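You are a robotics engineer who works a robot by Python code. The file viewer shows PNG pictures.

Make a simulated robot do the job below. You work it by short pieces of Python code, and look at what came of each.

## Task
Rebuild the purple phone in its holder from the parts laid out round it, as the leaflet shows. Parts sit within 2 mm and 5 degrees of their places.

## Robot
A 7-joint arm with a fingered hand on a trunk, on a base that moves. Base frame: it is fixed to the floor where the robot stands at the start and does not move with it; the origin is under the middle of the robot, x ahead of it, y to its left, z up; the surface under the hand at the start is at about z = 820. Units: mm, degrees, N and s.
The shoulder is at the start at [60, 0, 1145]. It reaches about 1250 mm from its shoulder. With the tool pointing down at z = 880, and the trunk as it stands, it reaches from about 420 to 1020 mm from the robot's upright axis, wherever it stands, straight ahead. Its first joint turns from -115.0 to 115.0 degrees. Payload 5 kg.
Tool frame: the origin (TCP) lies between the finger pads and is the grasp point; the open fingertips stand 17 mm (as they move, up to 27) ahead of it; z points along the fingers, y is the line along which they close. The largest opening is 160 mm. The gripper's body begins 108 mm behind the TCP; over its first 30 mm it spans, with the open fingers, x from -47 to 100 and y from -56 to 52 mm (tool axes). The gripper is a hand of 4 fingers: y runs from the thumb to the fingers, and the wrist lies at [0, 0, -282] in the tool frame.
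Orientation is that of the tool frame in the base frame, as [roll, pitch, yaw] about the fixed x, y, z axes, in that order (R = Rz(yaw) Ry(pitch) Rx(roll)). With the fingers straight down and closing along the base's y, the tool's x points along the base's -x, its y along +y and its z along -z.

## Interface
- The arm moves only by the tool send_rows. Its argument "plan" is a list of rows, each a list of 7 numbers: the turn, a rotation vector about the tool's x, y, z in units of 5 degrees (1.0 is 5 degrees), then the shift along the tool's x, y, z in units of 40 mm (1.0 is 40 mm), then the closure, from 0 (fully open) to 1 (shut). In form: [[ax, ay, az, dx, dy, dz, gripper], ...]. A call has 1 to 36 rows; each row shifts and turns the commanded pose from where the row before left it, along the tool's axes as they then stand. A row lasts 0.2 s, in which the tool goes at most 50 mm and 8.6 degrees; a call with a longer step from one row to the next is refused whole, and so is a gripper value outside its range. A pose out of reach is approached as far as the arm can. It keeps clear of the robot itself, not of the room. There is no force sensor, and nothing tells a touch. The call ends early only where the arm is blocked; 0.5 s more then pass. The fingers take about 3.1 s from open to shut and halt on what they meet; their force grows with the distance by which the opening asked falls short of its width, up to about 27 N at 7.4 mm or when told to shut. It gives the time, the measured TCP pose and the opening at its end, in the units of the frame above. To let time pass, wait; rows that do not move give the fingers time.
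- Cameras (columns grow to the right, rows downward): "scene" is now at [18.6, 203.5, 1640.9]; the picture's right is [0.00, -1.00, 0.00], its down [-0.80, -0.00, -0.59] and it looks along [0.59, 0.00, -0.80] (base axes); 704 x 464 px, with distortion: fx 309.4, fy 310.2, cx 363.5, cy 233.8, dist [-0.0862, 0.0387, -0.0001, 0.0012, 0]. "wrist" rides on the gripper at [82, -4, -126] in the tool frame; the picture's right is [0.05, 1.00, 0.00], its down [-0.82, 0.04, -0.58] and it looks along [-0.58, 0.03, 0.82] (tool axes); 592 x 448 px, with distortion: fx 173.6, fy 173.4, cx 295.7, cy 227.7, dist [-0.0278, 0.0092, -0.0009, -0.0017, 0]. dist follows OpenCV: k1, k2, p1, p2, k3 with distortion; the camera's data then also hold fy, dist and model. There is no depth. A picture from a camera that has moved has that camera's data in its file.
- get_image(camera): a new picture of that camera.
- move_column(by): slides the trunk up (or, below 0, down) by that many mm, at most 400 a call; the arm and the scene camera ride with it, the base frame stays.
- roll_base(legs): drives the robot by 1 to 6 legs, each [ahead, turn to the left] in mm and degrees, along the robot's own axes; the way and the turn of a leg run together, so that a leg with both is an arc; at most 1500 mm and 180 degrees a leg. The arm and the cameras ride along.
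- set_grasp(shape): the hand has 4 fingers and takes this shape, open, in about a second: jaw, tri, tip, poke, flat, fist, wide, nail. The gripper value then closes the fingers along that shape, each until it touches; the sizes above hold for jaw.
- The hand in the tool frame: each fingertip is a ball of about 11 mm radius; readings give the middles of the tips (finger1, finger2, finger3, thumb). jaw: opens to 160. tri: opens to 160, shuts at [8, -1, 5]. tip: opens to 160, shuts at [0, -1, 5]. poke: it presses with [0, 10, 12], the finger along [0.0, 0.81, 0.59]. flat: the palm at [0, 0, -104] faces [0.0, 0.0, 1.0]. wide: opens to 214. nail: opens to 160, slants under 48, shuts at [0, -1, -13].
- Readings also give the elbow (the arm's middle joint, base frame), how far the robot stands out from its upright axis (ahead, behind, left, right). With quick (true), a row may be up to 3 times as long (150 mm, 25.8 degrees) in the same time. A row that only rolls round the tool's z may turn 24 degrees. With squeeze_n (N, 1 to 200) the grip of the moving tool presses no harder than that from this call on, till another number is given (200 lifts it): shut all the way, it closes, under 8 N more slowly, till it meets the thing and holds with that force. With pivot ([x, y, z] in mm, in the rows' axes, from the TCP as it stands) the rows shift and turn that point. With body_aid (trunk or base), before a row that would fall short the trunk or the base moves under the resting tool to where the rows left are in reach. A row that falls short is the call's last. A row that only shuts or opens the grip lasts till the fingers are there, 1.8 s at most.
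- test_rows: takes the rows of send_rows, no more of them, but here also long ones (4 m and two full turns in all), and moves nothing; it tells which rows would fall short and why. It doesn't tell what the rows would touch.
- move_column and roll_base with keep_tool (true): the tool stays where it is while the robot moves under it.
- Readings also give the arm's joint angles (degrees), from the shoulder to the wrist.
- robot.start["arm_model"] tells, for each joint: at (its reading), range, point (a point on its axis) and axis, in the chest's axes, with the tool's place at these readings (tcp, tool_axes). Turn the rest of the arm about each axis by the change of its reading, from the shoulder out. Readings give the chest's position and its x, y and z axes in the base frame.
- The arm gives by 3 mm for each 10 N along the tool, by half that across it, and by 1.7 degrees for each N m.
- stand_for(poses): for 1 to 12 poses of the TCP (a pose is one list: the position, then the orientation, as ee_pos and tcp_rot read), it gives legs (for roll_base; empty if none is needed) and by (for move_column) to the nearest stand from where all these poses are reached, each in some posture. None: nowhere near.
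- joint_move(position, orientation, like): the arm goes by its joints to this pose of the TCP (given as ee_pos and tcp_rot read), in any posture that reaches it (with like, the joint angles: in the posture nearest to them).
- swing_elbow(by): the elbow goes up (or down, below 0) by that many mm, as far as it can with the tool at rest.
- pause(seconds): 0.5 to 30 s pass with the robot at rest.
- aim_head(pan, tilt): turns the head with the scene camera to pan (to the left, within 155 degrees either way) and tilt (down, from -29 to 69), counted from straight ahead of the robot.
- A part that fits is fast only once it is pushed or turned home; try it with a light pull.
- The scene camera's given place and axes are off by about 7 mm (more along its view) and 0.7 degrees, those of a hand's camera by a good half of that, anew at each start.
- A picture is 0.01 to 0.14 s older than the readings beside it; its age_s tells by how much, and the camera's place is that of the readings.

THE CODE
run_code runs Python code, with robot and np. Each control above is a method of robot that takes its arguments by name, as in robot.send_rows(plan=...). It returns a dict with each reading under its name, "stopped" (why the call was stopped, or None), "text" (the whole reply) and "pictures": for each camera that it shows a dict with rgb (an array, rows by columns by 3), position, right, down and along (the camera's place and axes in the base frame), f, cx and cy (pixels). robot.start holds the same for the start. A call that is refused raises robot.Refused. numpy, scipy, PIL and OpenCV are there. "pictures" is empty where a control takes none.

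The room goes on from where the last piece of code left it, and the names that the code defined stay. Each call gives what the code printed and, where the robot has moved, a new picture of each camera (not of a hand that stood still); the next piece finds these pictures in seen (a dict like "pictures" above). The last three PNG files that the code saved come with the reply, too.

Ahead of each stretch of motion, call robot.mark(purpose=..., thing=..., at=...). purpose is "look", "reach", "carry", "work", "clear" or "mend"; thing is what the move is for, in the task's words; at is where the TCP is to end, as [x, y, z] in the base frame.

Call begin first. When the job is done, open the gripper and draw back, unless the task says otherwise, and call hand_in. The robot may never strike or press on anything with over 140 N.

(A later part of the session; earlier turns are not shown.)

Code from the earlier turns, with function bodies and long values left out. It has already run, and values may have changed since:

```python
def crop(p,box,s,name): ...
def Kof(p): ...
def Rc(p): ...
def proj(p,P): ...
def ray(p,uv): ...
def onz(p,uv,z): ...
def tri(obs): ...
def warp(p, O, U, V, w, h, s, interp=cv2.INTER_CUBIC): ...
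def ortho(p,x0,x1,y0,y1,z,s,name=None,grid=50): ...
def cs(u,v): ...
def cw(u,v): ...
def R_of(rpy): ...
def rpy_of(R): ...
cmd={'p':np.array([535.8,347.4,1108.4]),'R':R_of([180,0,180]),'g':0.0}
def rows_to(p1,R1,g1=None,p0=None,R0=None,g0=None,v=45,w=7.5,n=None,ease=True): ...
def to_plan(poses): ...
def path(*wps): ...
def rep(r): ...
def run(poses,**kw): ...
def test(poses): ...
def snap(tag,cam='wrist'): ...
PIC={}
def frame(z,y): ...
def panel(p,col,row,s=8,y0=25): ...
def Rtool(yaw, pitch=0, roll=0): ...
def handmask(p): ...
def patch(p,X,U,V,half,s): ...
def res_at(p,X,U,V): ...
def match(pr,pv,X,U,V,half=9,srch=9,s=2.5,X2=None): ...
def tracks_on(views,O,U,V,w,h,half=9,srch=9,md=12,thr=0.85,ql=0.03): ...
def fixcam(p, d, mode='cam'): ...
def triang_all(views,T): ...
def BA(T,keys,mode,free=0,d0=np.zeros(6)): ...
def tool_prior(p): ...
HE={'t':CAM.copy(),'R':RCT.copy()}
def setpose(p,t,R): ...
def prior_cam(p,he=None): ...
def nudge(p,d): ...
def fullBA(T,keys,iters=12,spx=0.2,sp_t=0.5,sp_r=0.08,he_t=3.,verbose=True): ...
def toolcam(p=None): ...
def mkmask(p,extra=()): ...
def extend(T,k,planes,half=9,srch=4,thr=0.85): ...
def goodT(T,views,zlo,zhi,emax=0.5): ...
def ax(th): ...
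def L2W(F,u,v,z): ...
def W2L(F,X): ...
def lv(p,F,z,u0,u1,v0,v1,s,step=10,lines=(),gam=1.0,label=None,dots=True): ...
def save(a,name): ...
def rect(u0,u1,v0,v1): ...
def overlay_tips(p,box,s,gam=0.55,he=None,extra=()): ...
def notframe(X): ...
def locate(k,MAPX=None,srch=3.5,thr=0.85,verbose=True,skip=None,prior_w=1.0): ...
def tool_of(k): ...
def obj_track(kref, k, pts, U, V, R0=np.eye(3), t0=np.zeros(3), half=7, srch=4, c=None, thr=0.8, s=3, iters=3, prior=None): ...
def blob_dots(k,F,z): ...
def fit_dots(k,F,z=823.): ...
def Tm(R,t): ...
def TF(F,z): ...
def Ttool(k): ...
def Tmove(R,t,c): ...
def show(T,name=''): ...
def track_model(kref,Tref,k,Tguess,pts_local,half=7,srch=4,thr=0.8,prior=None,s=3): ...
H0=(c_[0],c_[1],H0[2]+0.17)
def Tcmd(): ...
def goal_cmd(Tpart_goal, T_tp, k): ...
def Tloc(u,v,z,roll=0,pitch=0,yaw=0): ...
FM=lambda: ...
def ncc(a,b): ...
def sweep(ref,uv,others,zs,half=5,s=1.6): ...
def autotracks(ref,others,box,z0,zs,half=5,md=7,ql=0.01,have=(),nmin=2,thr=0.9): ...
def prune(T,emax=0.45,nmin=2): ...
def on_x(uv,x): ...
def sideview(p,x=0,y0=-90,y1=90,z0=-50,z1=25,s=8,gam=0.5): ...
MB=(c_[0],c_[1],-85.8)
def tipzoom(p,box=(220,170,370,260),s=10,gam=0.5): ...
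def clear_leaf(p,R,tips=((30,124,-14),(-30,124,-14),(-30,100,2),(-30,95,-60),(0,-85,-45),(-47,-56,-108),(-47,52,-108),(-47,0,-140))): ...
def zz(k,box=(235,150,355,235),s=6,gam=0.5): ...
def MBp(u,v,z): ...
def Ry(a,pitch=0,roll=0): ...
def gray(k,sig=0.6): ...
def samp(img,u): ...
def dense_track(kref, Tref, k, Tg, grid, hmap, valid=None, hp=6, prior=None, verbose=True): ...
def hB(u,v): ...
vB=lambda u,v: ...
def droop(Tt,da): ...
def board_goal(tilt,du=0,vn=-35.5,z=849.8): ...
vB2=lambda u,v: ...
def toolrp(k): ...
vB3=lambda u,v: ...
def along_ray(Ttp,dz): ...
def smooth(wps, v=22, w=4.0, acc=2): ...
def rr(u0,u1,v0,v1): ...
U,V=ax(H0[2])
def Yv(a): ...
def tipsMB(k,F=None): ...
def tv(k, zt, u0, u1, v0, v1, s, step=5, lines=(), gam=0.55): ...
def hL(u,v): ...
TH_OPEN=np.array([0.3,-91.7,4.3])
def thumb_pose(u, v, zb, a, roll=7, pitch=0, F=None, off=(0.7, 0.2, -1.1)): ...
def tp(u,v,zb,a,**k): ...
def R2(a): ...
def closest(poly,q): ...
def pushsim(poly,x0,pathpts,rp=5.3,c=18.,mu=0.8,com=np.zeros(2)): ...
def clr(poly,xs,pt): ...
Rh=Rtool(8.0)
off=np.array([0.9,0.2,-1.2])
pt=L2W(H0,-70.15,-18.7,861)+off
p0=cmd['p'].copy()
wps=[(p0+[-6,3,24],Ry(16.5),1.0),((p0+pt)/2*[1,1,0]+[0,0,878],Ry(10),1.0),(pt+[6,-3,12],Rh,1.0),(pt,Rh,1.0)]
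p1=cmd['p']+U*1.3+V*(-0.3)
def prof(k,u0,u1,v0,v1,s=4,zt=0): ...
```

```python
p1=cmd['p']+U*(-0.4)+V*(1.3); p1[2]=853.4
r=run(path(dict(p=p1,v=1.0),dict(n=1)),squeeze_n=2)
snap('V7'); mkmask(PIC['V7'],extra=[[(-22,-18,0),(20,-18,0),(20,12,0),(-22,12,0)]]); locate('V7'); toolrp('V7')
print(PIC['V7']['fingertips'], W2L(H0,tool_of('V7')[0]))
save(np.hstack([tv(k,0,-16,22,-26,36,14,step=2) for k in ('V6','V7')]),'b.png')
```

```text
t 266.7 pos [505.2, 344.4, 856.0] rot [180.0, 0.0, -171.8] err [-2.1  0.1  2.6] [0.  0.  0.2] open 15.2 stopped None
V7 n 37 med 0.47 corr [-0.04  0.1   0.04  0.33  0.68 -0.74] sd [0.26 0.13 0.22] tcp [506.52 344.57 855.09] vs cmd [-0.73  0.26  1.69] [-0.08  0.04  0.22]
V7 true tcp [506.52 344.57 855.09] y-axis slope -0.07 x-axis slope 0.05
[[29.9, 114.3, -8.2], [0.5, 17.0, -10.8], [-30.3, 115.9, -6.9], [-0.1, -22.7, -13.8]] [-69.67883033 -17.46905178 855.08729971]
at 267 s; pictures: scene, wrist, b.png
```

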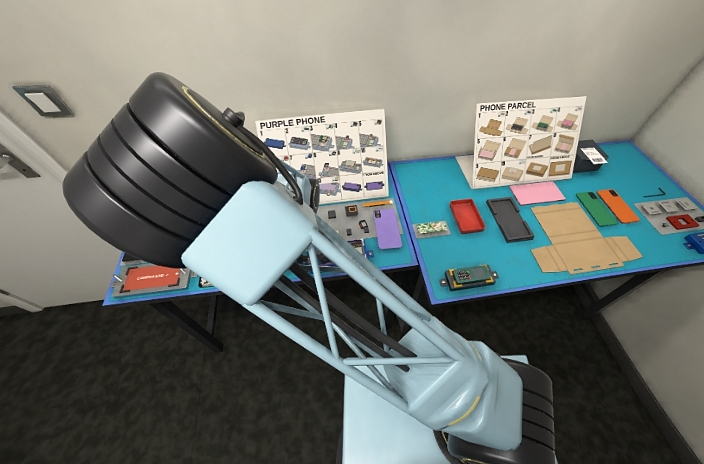

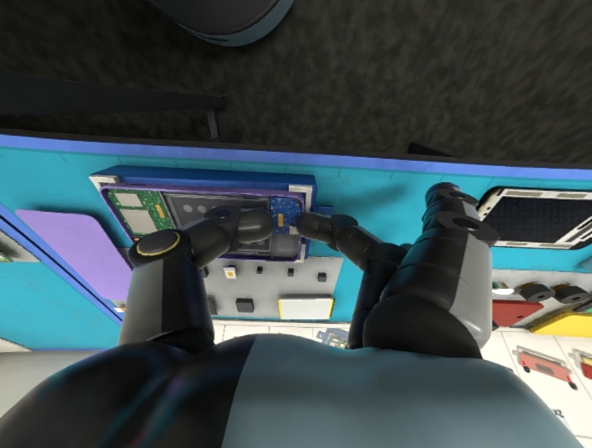

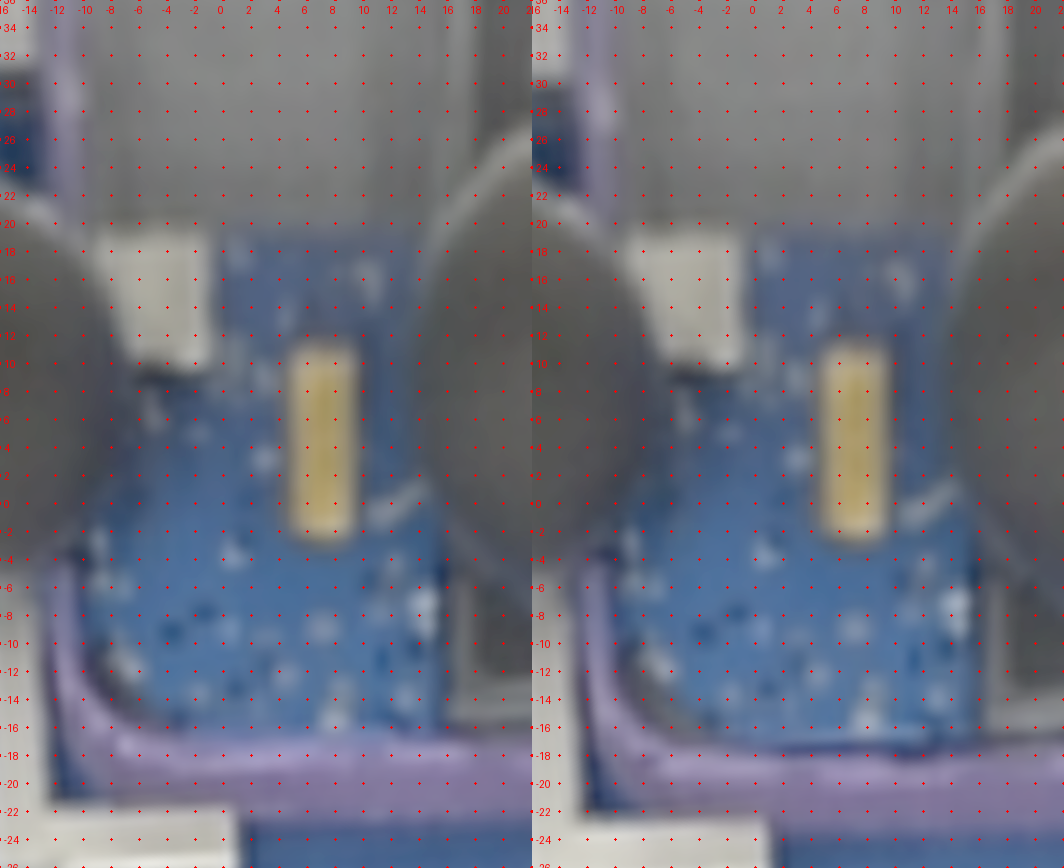

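```python
robot.mark(purpose='clear',thing='blue charging board',at=[float(x) for x in cmd['p']+[0,0,1]])
p1=cmd['p']+[0,0,0.7]
r=run([(p1,cmd['R'],0.86),(p1,cmd['R'],0.86),(p1,cmd['R'],0.86)],squeeze_n=30)
snap('V8'); mkmask(PIC['V8']); locate('V8'); toolrp('V8')
print(PIC['V8']['fingertips'], W2L(H0,tool_of('V8')[0]))
save(np.hstack([tv(k,0,-16,22,-26,36,14,step=2) for k in ('V7','V8')]),'b.png')
save(lv('V8',H0,849,-100,-40,-50,20,12,5,lines=[rr(-80.3,-54,-36.3,0.9)],gam=0.6),'a.png')
```

```text
t 268.6 pos [505.3, 344.9, 855.6] rot [180.0, 0.0, -171.8] err [-2.   0.6  1.5] [0.  0.  0.2] open 22.2 stopped None
V8 n 35 med 0.52 corr [-0.04  0.04 -0.02  0.    0.96 -0.79] sd [0.23 0.16 0.22] tcp [506.45 345.29 854.73] vs cmd [-0.81  0.97  0.63] [-0.08 -0.03  0.17]
V8 true tcp [506.45 345.29 854.73] y-axis slope -0.08 x-axis slope -0.01
[[29.8, 123.8, -14.2], [0.4, 21.4, -11.3], [-30.1, 122.6, -13.1], [0.1, -23.1, -14.2]] [-70.39814933 -17.4364941  854.72585004]
at 269 s; pictures: scene, wrist, b.png, a.png
```

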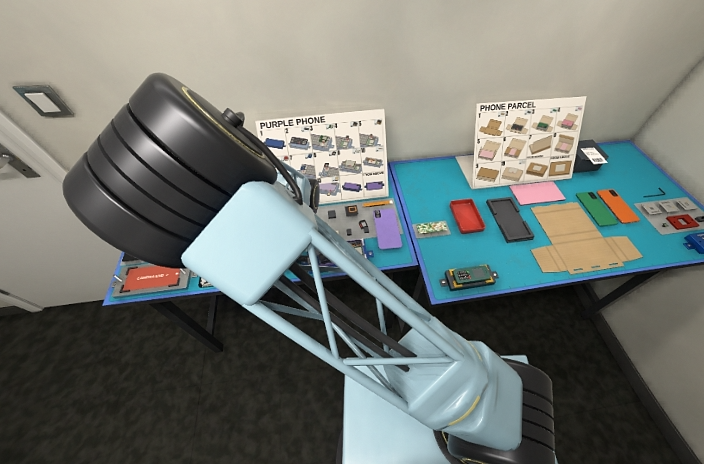

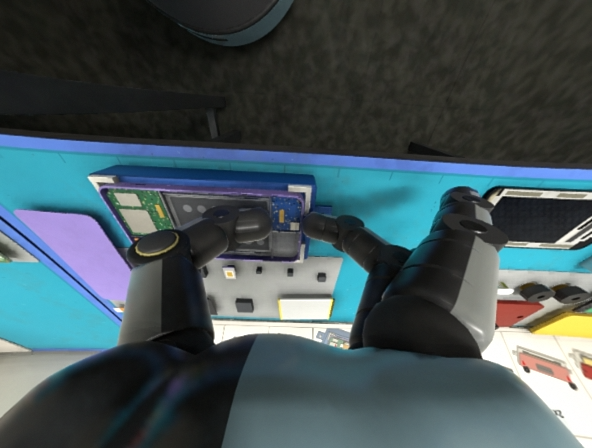

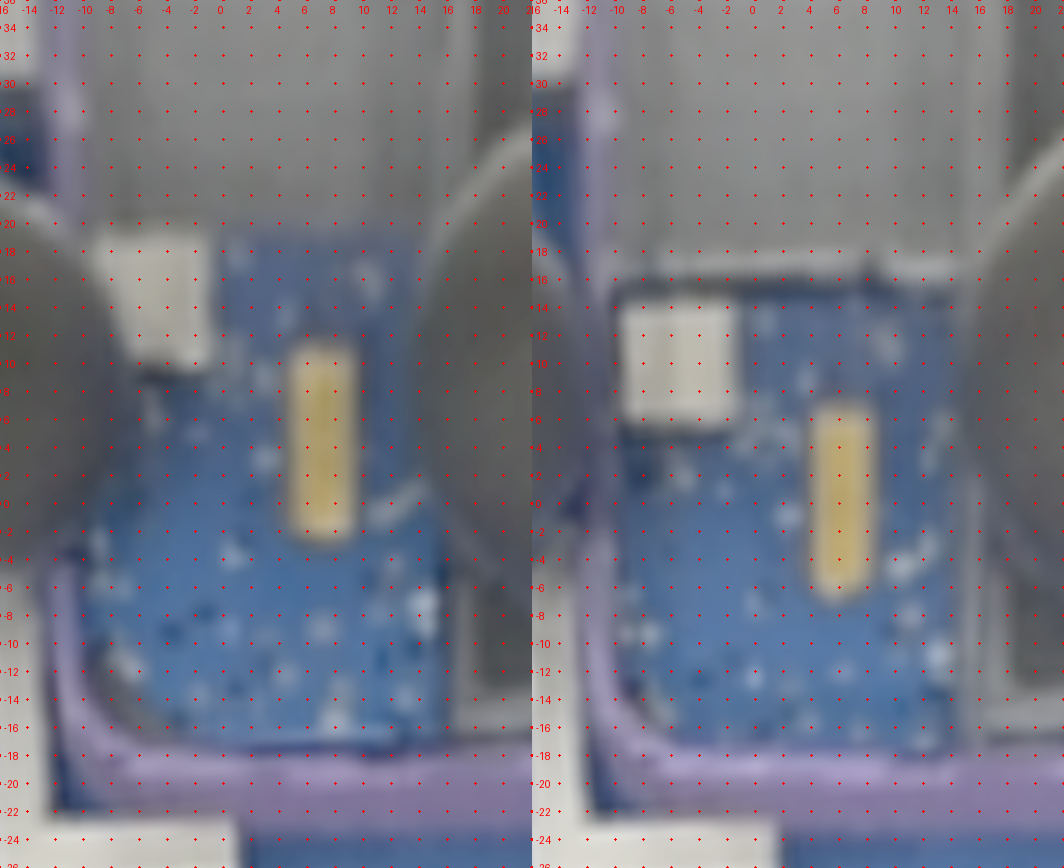

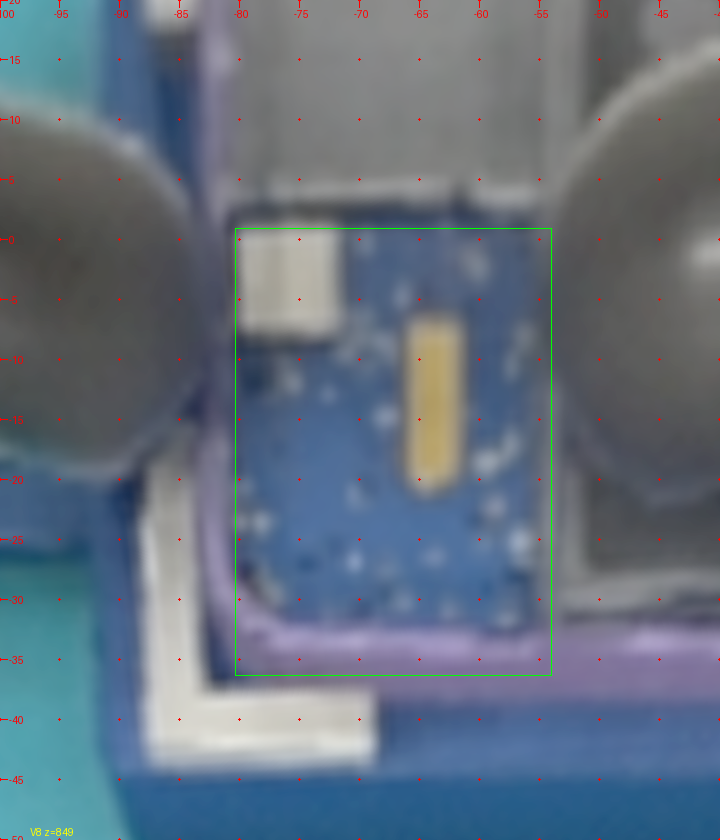

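```python
mkmask(PIC['V1']); locate('V1')
save(np.hstack([lv(k,MB,825.1,75,165,-100,0,7,10,gam=0.6) for k in ('V1','V4')]),'a.png')
save(np.hstack([lv(k,MB,830.4,75,165,-100,0,7,10,gam=0.6) for k in ('V1','V4')]),'b.png')
save(lv('V4',MB,829.5,-160,260,-170,70,3.3,20,gam=0.6),'c.png')
print(TH_OPEN, MB)
```

```text
V1 n 39 med 0.44 corr [ 0.04  0.07  0.08  0.75 -0.51 -0.33] sd [0.13 0.17 0.09] tcp [663.88 262.88 836.54] vs cmd [-1.31 -0.57  1.34] [ 0.12  0.21 -0.09]
[  0.3 -91.7   4.3] (np.float64(710.1162356303025), np.float64(306.38056812989436), -85.8)
at 269 s; pictures: a.png, b.png, c.png
```

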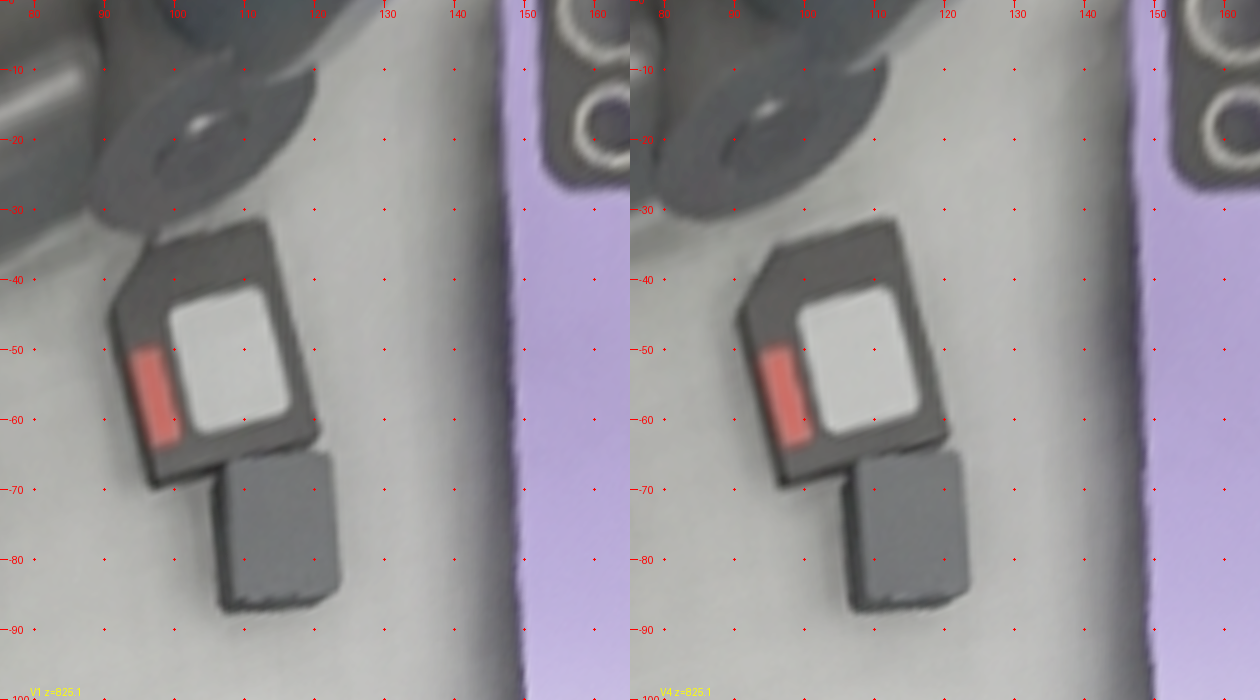

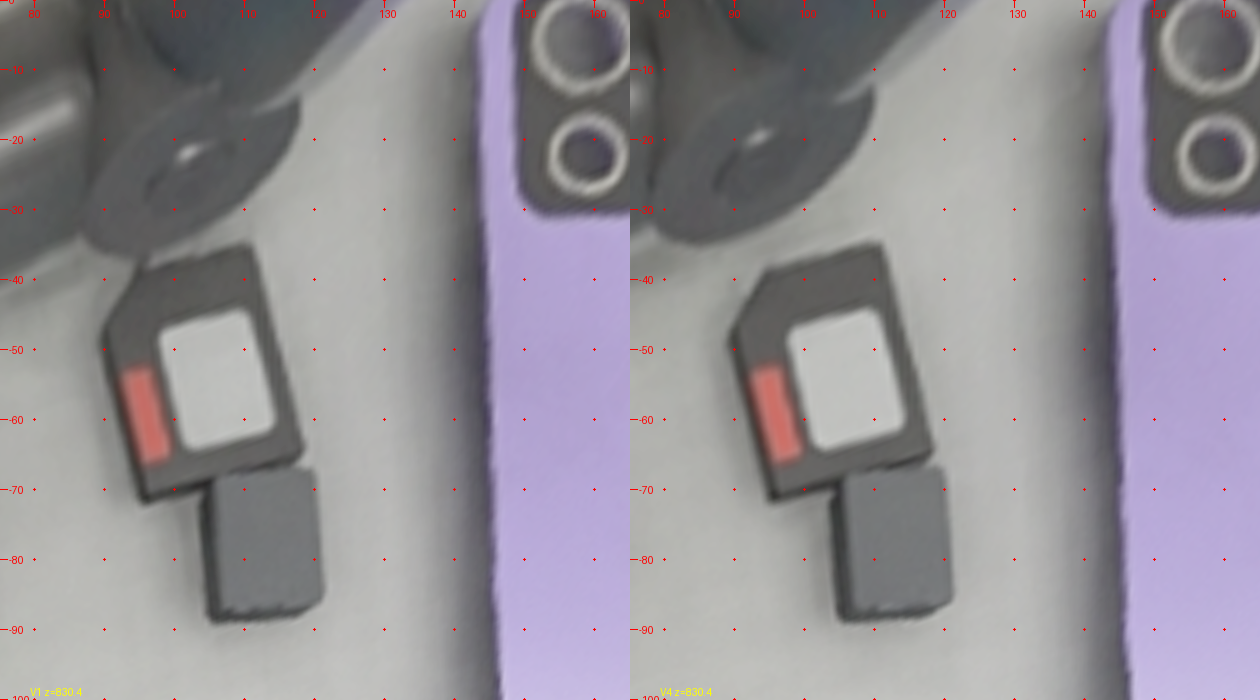

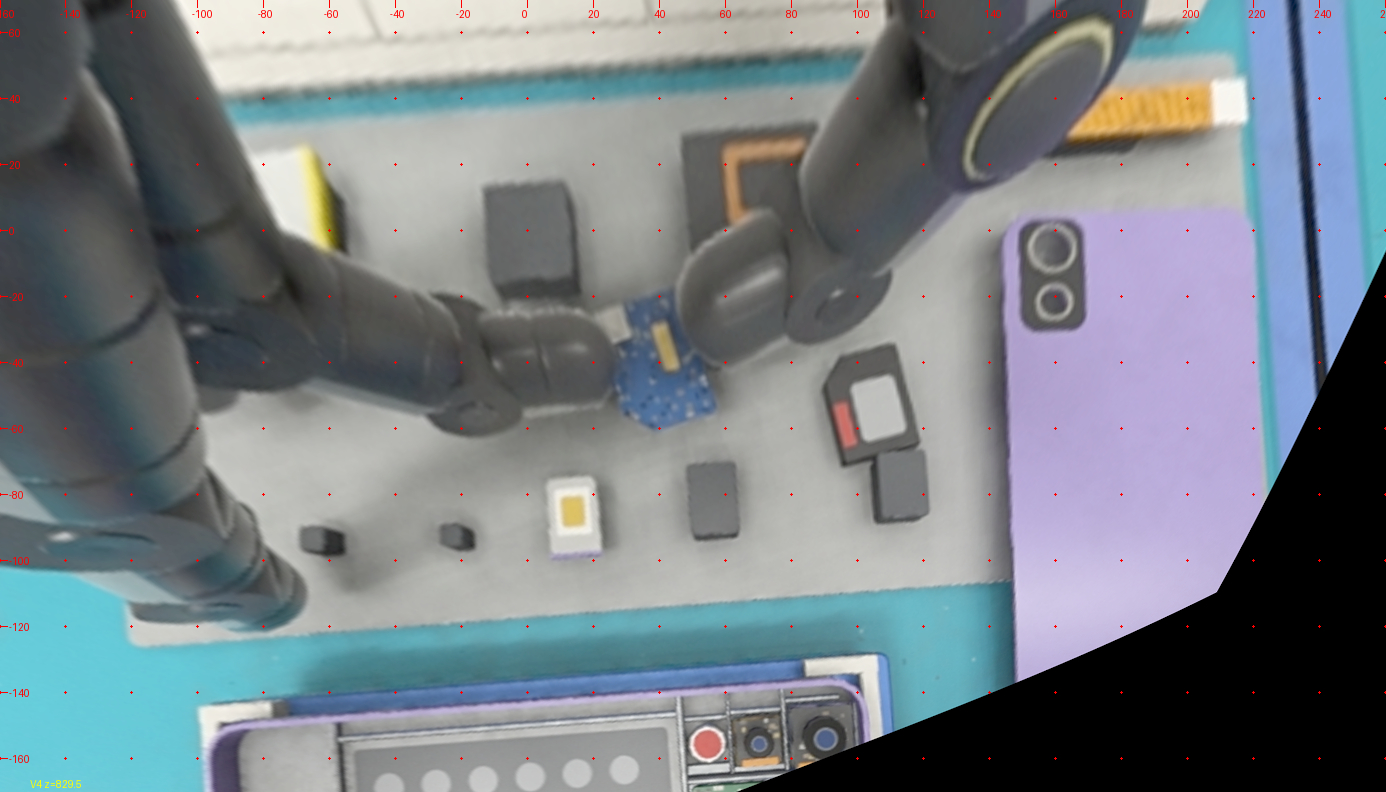

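```python
pA,RA=thumb_pose(-68,-19,858,0,roll=3,F=H0)
robot.mark(purpose='work',thing='blue charging board (press home)',at=[float(x) for x in pA+[0,0,-14]])
p0=cmd['p'].copy()
wps=[(p0+[0,0,10],cmd['R'],0.78),(p0*0.5+pA*0.5+[0,0,22],RA,0.38),(pA+[0,0,10],RA,0.0),(pA,RA,0.0)]
r=run(smooth(wps,v=10,w=2.5,acc=2))
print(r['fingertips'])
snap('V9'); mkmask(PIC['V9']); locate('V9'); toolrp('V9')
print(PIC['V9']['fingertips'], tipsMB('V9',H0))
save(lv('V9',H0,849.1,-130,-10,-60,50,8,10,lines=[rr(-80.3,-54,-36.3,0.9)],gam=0.6),'a.png')
```

```text
t 272.7 pos [493.2, 434.5, 877.6] rot [177.4, 0.2, -171.8] err [ 0.3  1.2 -1.4] [-0.4 -0.3 -0.2] open 107.0 stopped None
[[29.7, 124.1, -14.9], [-0.4, 67.8, 5.5], [-29.9, 124.7, -15.2], [0.0, -68.8, 3.8]]
V9 n 38 med 0.33 corr [ 0.04 -0.01  0.08  0.42 -0.36  0.31] sd [0.16 0.18 0.15] tcp [492.71 434.02 879.31] vs cmd [-0.24  0.71  0.31] [-0.26 -0.23 -0.11]
V9 true tcp [492.71 434.02 879.31] y-axis slope 2.71 x-axis slope -0.19
[[29.7, 124.1, -14.9], [-0.4, 67.8, 5.5], [-29.9, 124.7, -15.2], [0.0, -68.8, 3.8]] [array([-283.5,  -47.7,  899.9]), array([-228.2,  -17.6,  877. ]), array([-284. ,   11.9,  900.5]), array([-91.6, -18.2, 872.3])]
at 273 s; pictures: scene, wrist, a.png
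```

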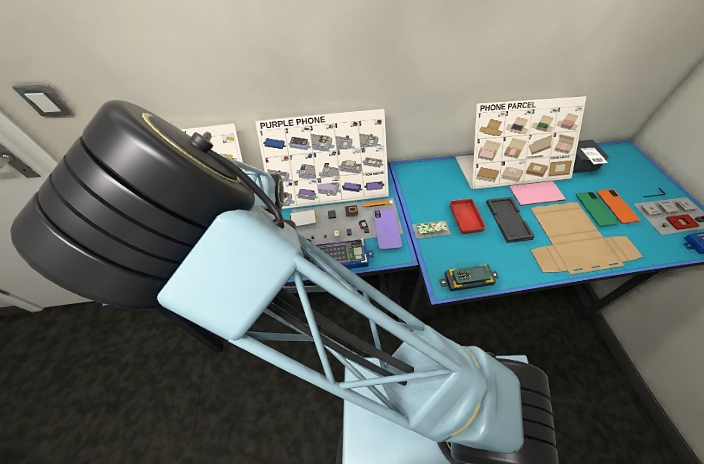

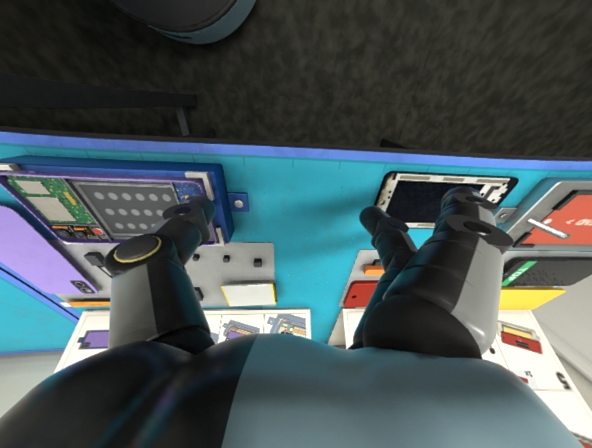

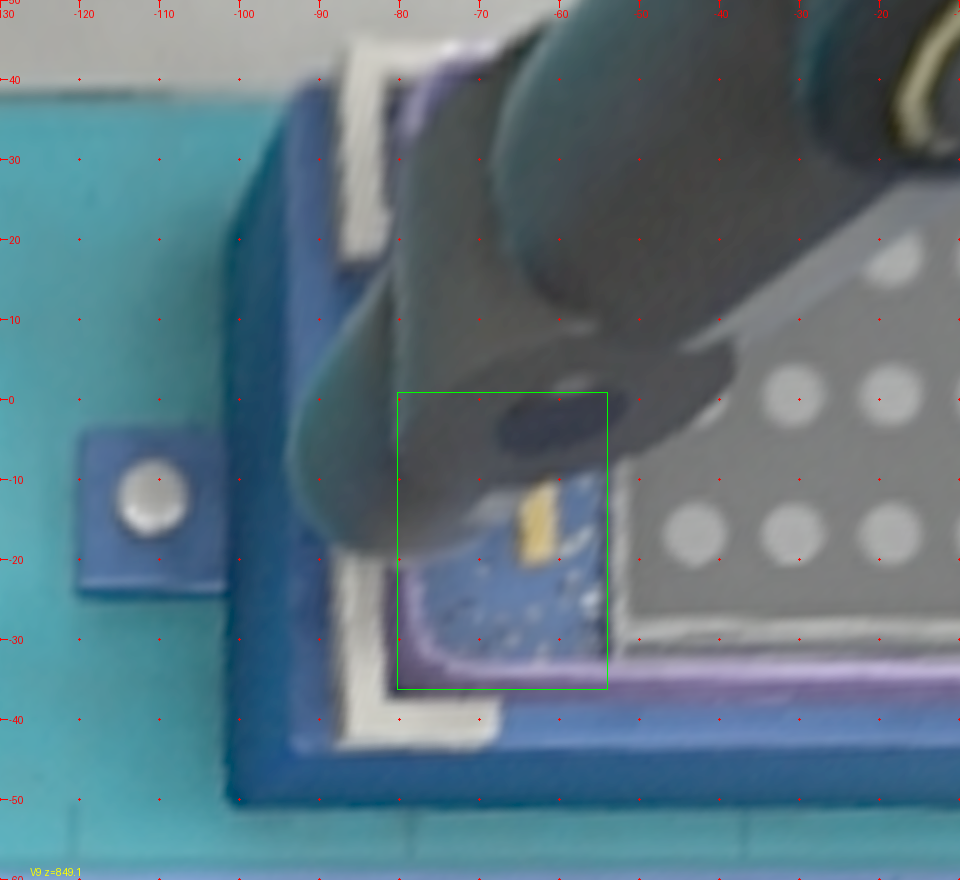

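```python
r=run([(cmd['p'],cmd['R'],0.0)])
print(r['fingertips'])
snap('V10'); mkmask(PIC['V10']); locate('V10'); toolrp('V10')
print(PIC['V10']['fingertips'], tipsMB('V10',H0))
```

```text
t 273.7 pos [493.3, 434.5, 877.7] rot [177.3, 0.2, -171.8] err [ 0.4  1.2 -1.3] [-0.3 -0.2 -0.2] open 159.4 stopped None
[[29.7, 124.1, -14.9], [0.1, 89.5, 5.7], [-29.9, 124.7, -15.2], [-0.4, -92.3, 3.9]]
V10 n 46 med 0.42 corr [ 0.04 -0.04  0.05  0.29 -0.38  0.15] sd [0.15 0.17 0.14] tcp [492.76 433.94 879.24] vs cmd [-0.18  0.63  0.24] [-0.21 -0.26 -0.15]
V10 true tcp [492.76 433.94 879.24] y-axis slope 2.75 x-axis slope -0.23
[[29.7, 124.1, -14.9], [0.1, 89.5, 5.7], [-29.9, 124.7, -15.2], [-0.4, -92.3, 3.9]] [array([-283.4,  -47.5,  900. ]), array([-249.8,  -17.9,  877.8]), array([-283.8,   12.1,  900.5]), array([-68.1, -17.9, 870.9])]
at 274 s; pictures: scene, wrist
```

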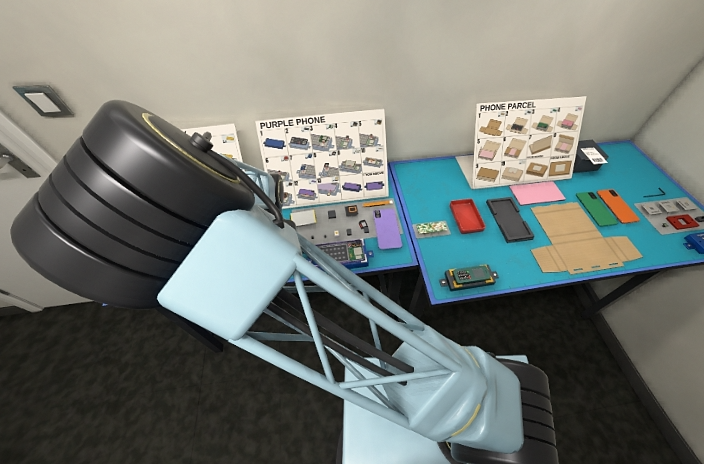

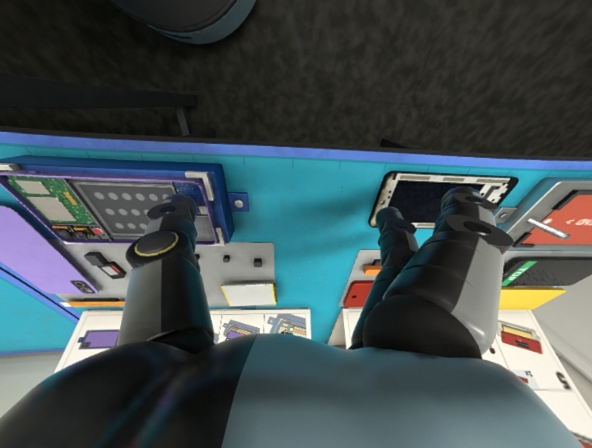

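```python
p0=cmd['p'].copy()
r=run(path(dict(p=p0+[0,0,-7],v=4),dict(p=p0+[0,0,-15],v=2),dict(n=2)))
snap('V11'); mkmask(PIC['V11']); locate('V11'); toolrp('V11')
print(PIC['V11']['fingertips'], tipsMB('V11',H0))
save(lv('V11',H0,849.1,-130,-10,-60,50,8,10,lines=[rr(-80.3,-54,-36.3,0.9)],gam=0.6),'a.png')
```

```text
t 275.7 pos [494.1, 433.7, 867.6] rot [178.1, -0.1, -172.0] err [1.2 0.4 3.6] [-1.1 -0.1 -0.4] open 158.9 stopped None
V11 n 46 med 0.3 corr [-0.02  0.01  0.06 -0.38 -0.78 -0.4 ] sd [0.15 0.15 0.14] tcp [493.23 433.58 867.82] vs cmd [0.28 0.27 3.83] [-1.05 -0.05 -0.22]
V11 true tcp [493.23 433.58 867.82] y-axis slope 1.95 x-axis slope 0.10
[[29.7, 124.1, -14.9], [0.1, 89.5, 5.7], [-29.9, 124.7, -15.2], [0.1, -93.9, 3.3]] [array([-283.3,  -46.8,  887. ]), array([-249.3,  -17.4,  865.2]), array([-283.7,   12.8,  887.2]), array([-65.9, -18.1, 861.3])]
at 276 s; pictures: scene, wrist, a.png
```

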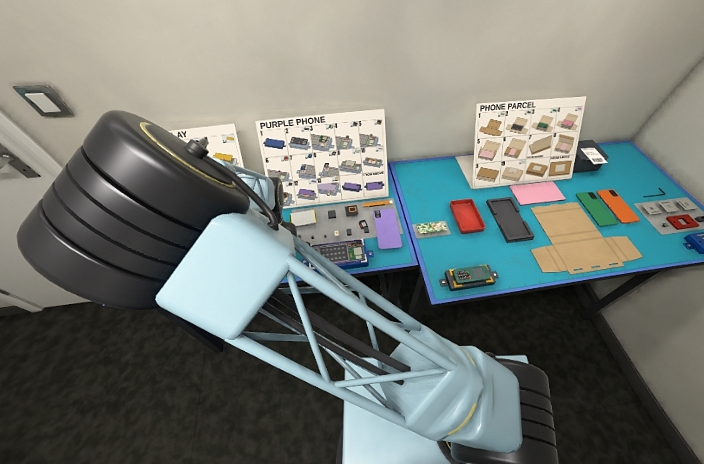

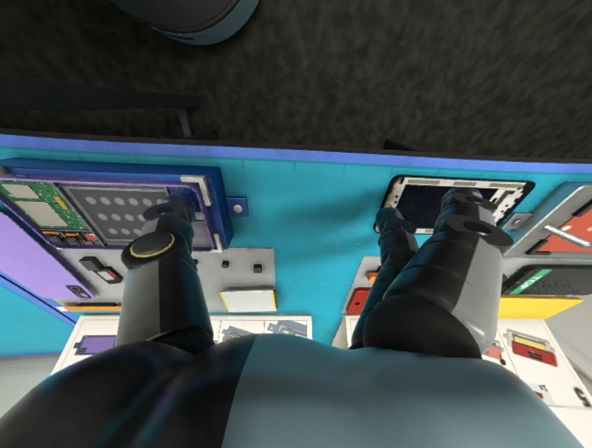

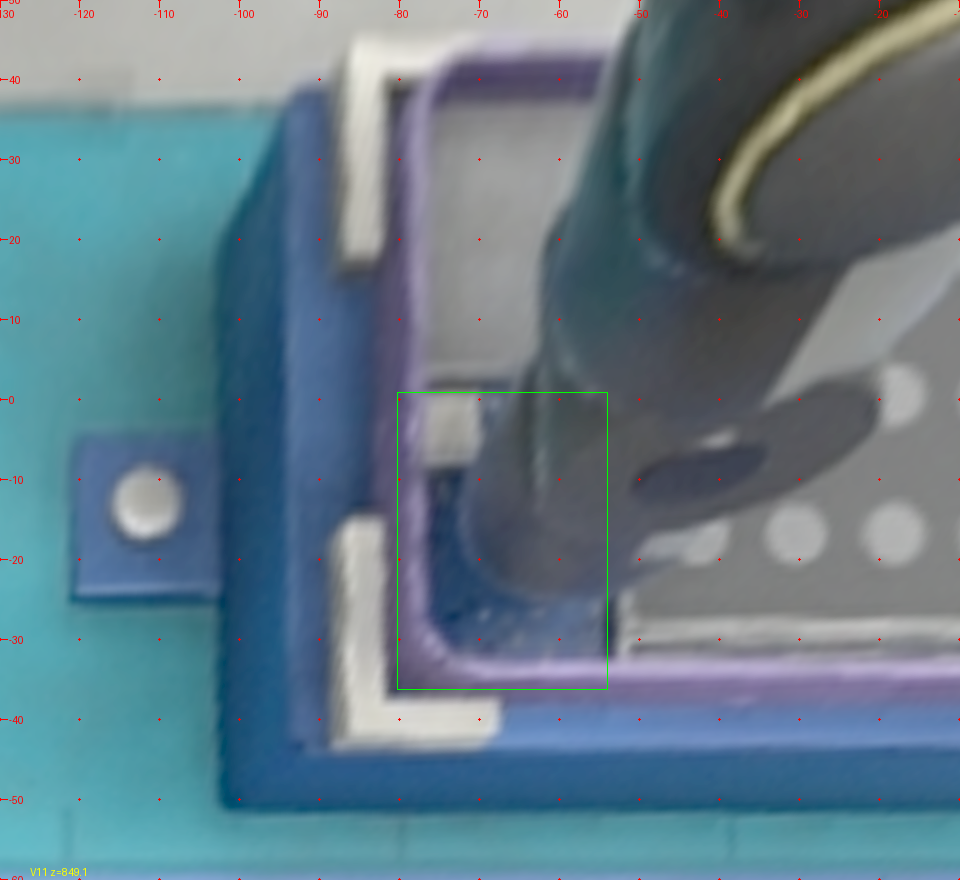

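```python
p0=cmd['p'].copy()
r=run(path(dict(p=p0+[0,0,-2.5],v=1.5),dict(n=1)))
print(r['fingertips'])
polyS=np.array([(12.25,-16.05),(12.25,16.05),(-4.8,16.05),(-12.25,8.6),(-12.25,-16.05)])
xS=np.array([105,-50,13.9])
best=[]
for v0 in np.arange(-52,-45,0.5):
    for dv in np.arange(2,10,1.):
        xs=pushsim(polyS,xS,[(127.5,v0),(89.5,v0+dv)],rp=8.9,c=11,mu=0.8)
        best.append((np.abs(xs[-1]-[68,-45,19])@[1,1,0.5],v0,dv,xs[-1].round(1)))
best.sort(key=lambda t:t[0]); print(best[:5])
for a in (14,18,22):
    p,R=thumb_pose(127,-49.5,820.3,a); print(a,clear_leaf(p,R),[W2L(MB,p+R@np.array(t)).round(0) for t in [(30,124,-15),(0,90,6),(-30,124,-15)]])
```

```text
t 276.4 pos [493.0, 434.2, 866.7] rot [178.5, 0.1, -171.9] err [0.1 0.9 5.2] [-1.5 -0.3 -0.3] open 159.5 stopped None
[[29.7, 124.1, -14.9], [0.1, 89.5, 5.7], [-29.9, 124.7, -15.2], [0.0, -93.9, 4.6]]
[(np.float64(1.1319594892203089), np.float64(-50.0), np.float64(7.0), array([ 67.8, -44.2,  18.7])), (np.float64(1.1440355747858746), np.float64(-49.5), np.float64(6.0), array([ 67.9, -45.5,  20. ])), (np.float64(2.0112106321545546), np.float64(-49.5), np.float64(5.0), array([ 68. , -45.7,  16.3])), (np.float64(2.74290948317687), np.float64(-49.0), np.float64(4.0), array([ 68.1, -47. ,  17.7])), (np.float64(2.837427434314442), np.float64(-50.0), np.float64(6.0), array([ 67.9, -44.3,  14.9]))]
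14 [179.1, 127.9, 115.3, 143.9, 125.5, 121.5, 143.6, 148.2] [array([ -71., -129.,  878.]), array([-48., -92., 853.]), array([-86., -71., 878.])]
18 [191.3, 140.8, 126.9, 154.8, 125.5, 123.3, 151.8, 153.2] [array([ -65., -142.,  878.]), array([ -45., -104.,  853.]), array([-84., -85., 878.])]
22 [203.1, 153.6, 138.5, 165.6, 125.6, 125.4, 160.1, 158.2] [array([ -58., -156.,  878.]), array([ -41., -116.,  853.]), array([ -81., -100.,  878.])]
at 276 s; pictures: scene, wrist
```

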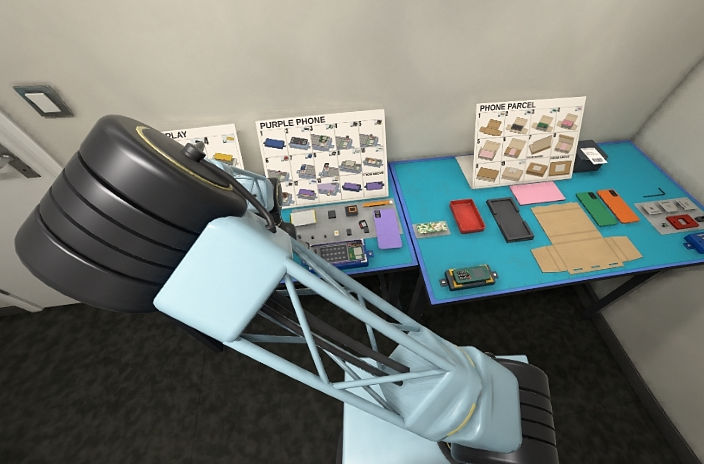

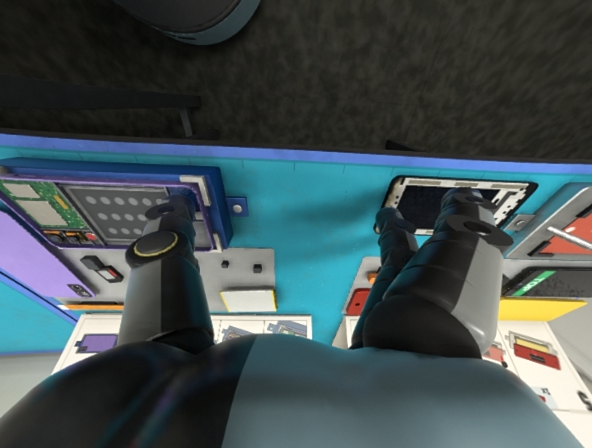

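```python
pB,RB=thumb_pose(127,-49.7,835,14)
robot.mark(purpose='reach',thing='speaker',at=[float(x) for x in pB+[0,0,-14.7]])
p0=cmd['p'].copy()
wps=[(p0+[0,0,18],cmd['R'],0),(p0+[12,-15,40],cmd['R'],0),(pB+[-25,25,45],RB,0),(pB+[-2,2,12],RB,0),(pB,RB,0)]
r=run(smooth(wps,v=24,w=4,acc=2))
snap('W1'); mkmask(PIC['W1']); locate('W1'); toolrp('W1')
print(PIC['W1']['fingertips'], tipsMB('W1'))
save(np.hstack([lv('W1',MB,z,75,165,-100,0,7,10,gam=0.6) for z in (825.1,830.4)]),'a.png')
save(lv('W1',H0,849.1,-100,-30,-50,50,9,10,lines=[rr(-80.3,-54,-36.3,0.9)],gam=0.6),'b.png')
```

```text
t 279.6 pos [644.5, 263.2, 862.7] rot [173.1, 0.0, -161.8] err [1.9 0.9 0.4] [-0.1 -0.  -0. ] open 158.7 stopped None
W1 n 53 med 0.43 corr [ 0.06  0.05  0.15 -0.54 -1.49 -0.35] sd [0.11 0.16 0.11] tcp [642.07 262.28 863.25] vs cmd [-0.5  -0.07  0.9 ] [-0.07  0.02  0.21]
W1 true tcp [642.07 262.28 863.25] y-axis slope 6.92 x-axis slope 0.04
[[29.7, 124.1, -14.9], [0.1, 89.5, 5.7], [-29.9, 124.7, -15.2], [-0.1, -91.7, 4.6]] [array([ -71.4, -129.7,  893.1]), array([-47.8, -93.2, 868.4]), array([-86.6, -72. , 893.4]), array([126.7, -48.8, 847.6])]
at 280 s; pictures: scene, wrist, a.png, b.png
```

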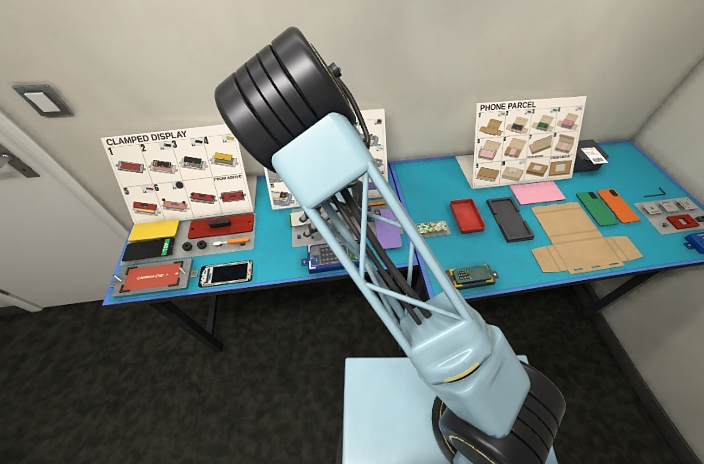

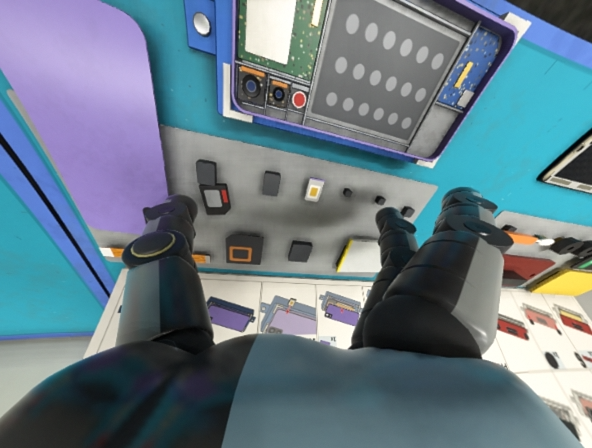

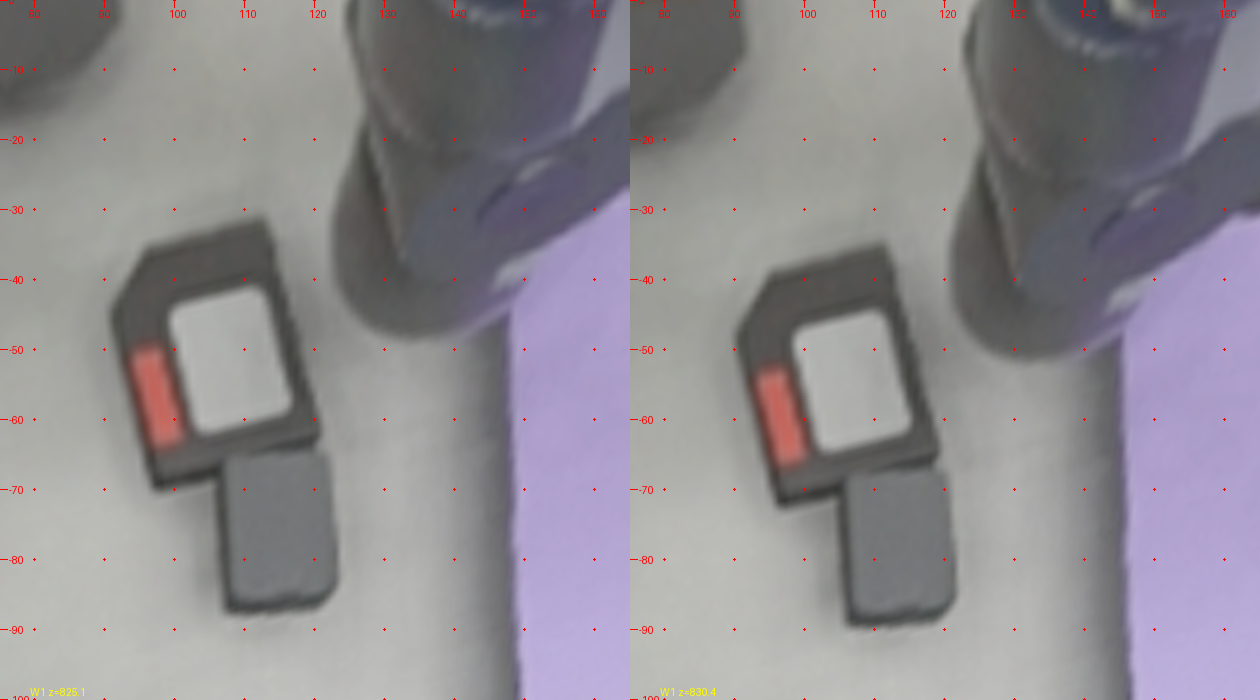

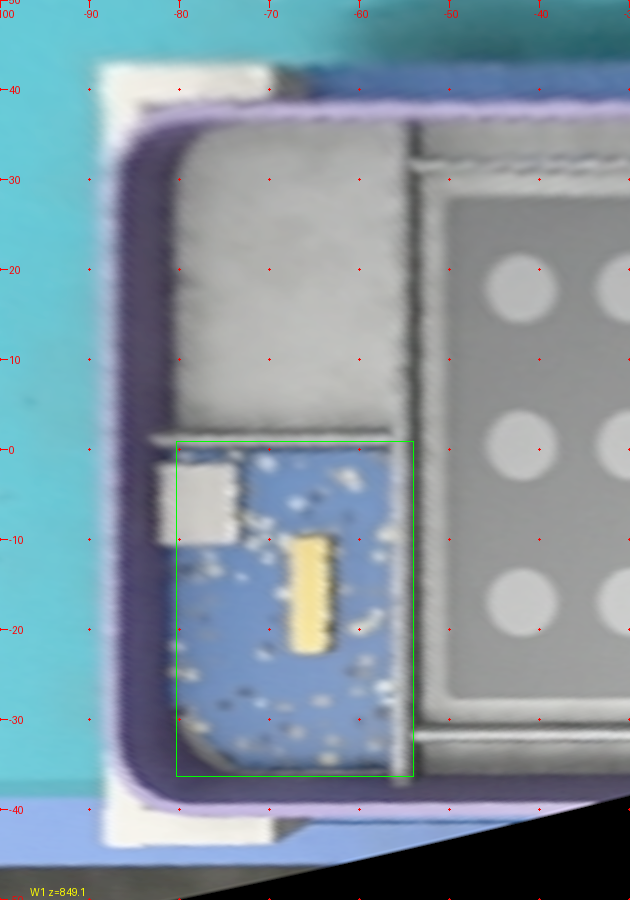

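```python
robot.mark(purpose='work',thing='speaker (slide clear of the cover)',at=[float(x) for x in thumb_pose(89.5,-43.5,820.3,14)[0]])
dv=-0.9
r=run(path(dict(tp(127,-49.8+dv,826,14),v=5),dict(tp(126.8,-49.8+dv,820.6,14),v=3),dict(tp(112,-47.3+dv,820.6,14),v=4),dict(n=1)))
snap('W2'); mkmask(PIC['W2']); locate('W2'); toolrp('W2')
print(PIC['W2']['fingertips'], tipsMB('W2'))
xs=pushsim(polyS,xS,[(127,-49.8),(112,-47.3)],rp=8.9,c=11,mu=0.8); print(xs[-1])
pl=lambda poly,x:[tuple(x[:2]+R2(x[2])@q) for q in list(poly)+[poly[0]]]
save(lv('W2',MB,825.1,50,150,-90,-10,10,10,gam=0.6,lines=[pl(polyS,xs[-1])]),'a.png')
```

```text
t 282.1 pos [643.9, 278.5, 848.2] rot [173.2, 0.0, -161.7] err [0.9 1.1 0.3] [-0.2 -0.1  0.1] open 158.9 stopped None
W2 n 40 med 0.34 corr [ 0.14 -0.07  0.24 -1.23 -1.72 -0.57] sd [0.13 0.16 0.08] tcp [642.01 277.27 848.87] vs cmd [-0.96 -0.14  0.93] [-0.04 -0.16  0.31]
W2 true tcp [642.01 277.27 848.87] y-axis slope 6.89 x-axis slope -0.14
[[29.7, 124.1, -14.9], [0.1, 89.5, 5.7], [-29.9, 124.7, -15.2], [-0.1, -91.7, 4.6]] [array([ -86.2, -128.9,  878.5]), array([-62.7, -92.3, 854. ]), array([-101.5,  -71.3,  879. ]), array([111.7, -47.6, 833.3])]
[ 90.42200923 -47.81340924  15.05977827]
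at 282 s; pictures: scene, wrist, a.png
```

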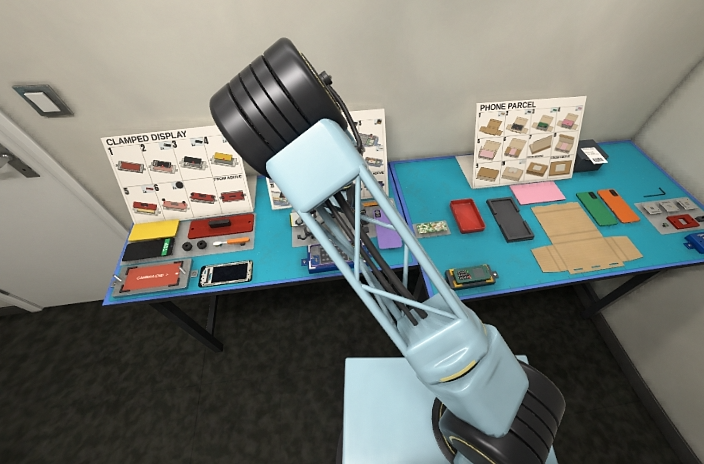

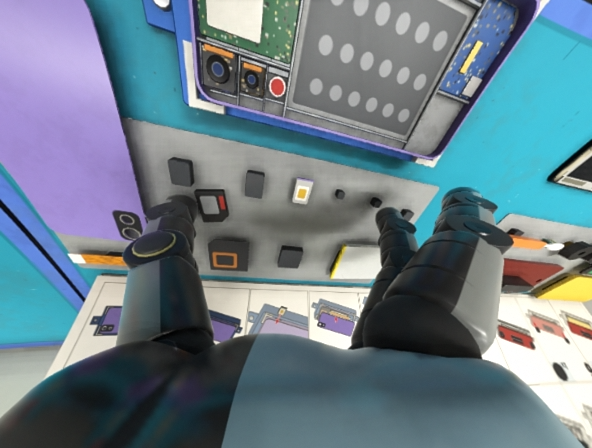

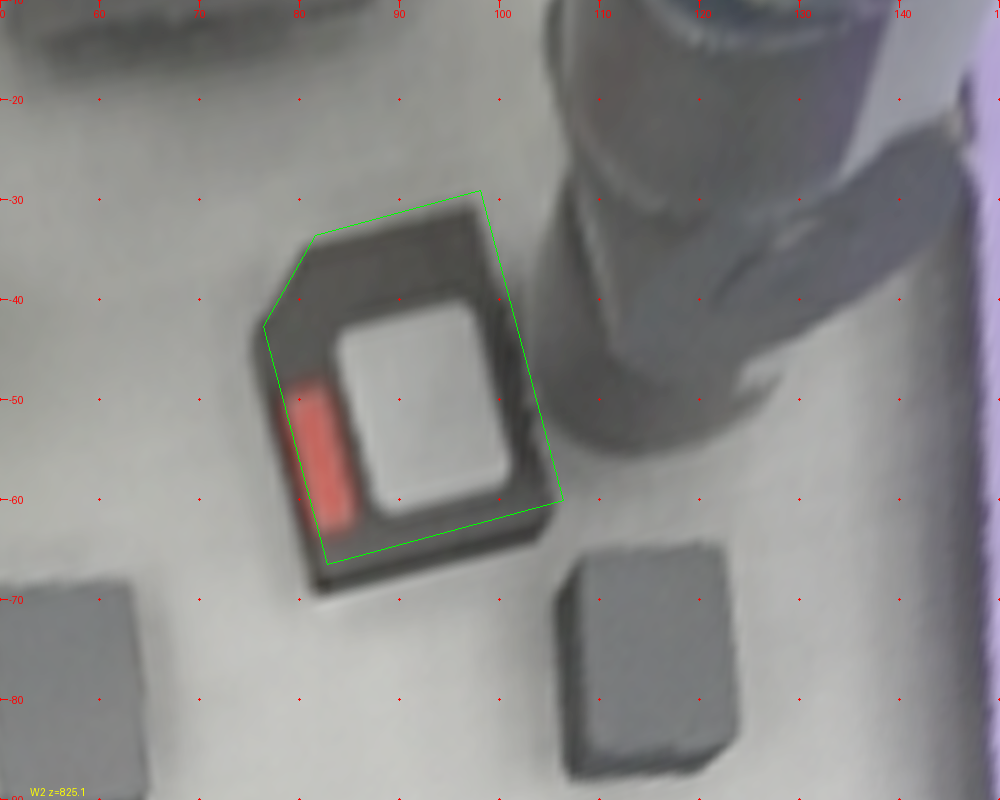

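```python
x1=np.array([89.7,-48.6,14.3]); best=[]
for dv1 in np.arange(0,9,0.5):
    xs=pushsim(polyS,x1,[(111.7,-47.6),(89.8,-47.6+dv1)],rp=9.3,c=11,mu=0.8)
    best.append((round(np.abs(xs[-1]-[68,-45,19])@[1,1,0.5],2),dv1,xs[-1].round(1)))
best.sort(key=lambda t:t[0]); print(best[:4])
d1=best[0][1]
r=run(path(dict(tp(90.1,-47.3+d1+dv,820.6,14),v=4),dict(n=1)))
snap('W3'); mkmask(PIC['W3']); locate('W3'); toolrp('W3')
print(PIC['W3']['fingertips'], tipsMB('W3'))
save(lv('W3',MB,825.6,30,130,-90,-10,10,10,gam=0.6,lines=[pl(polyS,best[0][2])]),'a.png')
save(lv('W3',MB,834.3,-160,-30,-70,40,7,10,gam=0.8),'b.png')
```

```text
[(np.float64(1.38), np.float64(3.5), array([ 67.9, -46.1,  18.6])), (np.float64(1.64), np.float64(4.0), array([ 67.9, -46. ,  20.1])), (np.float64(2.26), np.float64(3.0), array([ 68. , -46.3,  17.1])), (np.float64(2.29), np.float64(4.5), array([ 67.9, -45.8,  21.7]))]
t 284.1 pos [645.0, 300.4, 847.9] rot [173.2, 0.0, -161.7] err [ 0.1  0.9 -0. ] [-0.2 -0.1  0.1] open 159.4 stopped None
W3 n 45 med 0.25 corr [ 0.1   0.07  0.15  0.16 -1.46  0.8 ] sd [0.11 0.15 0.12] tcp [644.04 299.18 849.5 ] vs cmd [-0.82 -0.33  1.56] [-0.09  0.05  0.23]
W3 true tcp [644.04 299.18 849.5 ] y-axis slope 6.92 x-axis slope 0.08
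[[29.7, 124.1, -14.9], [0.1, 89.5, 5.7], [-29.9, 124.7, -15.2], [0.1, -92.8, 3.4]] [array([-108. , -125. ,  879.3]), array([-84.4, -88.5, 854.6]), array([-123.2,  -67.4,  879.6]), array([ 91.3, -44. , 834.9])]
at 284 s; pictures: scene, wrist, a.png, b.png
```

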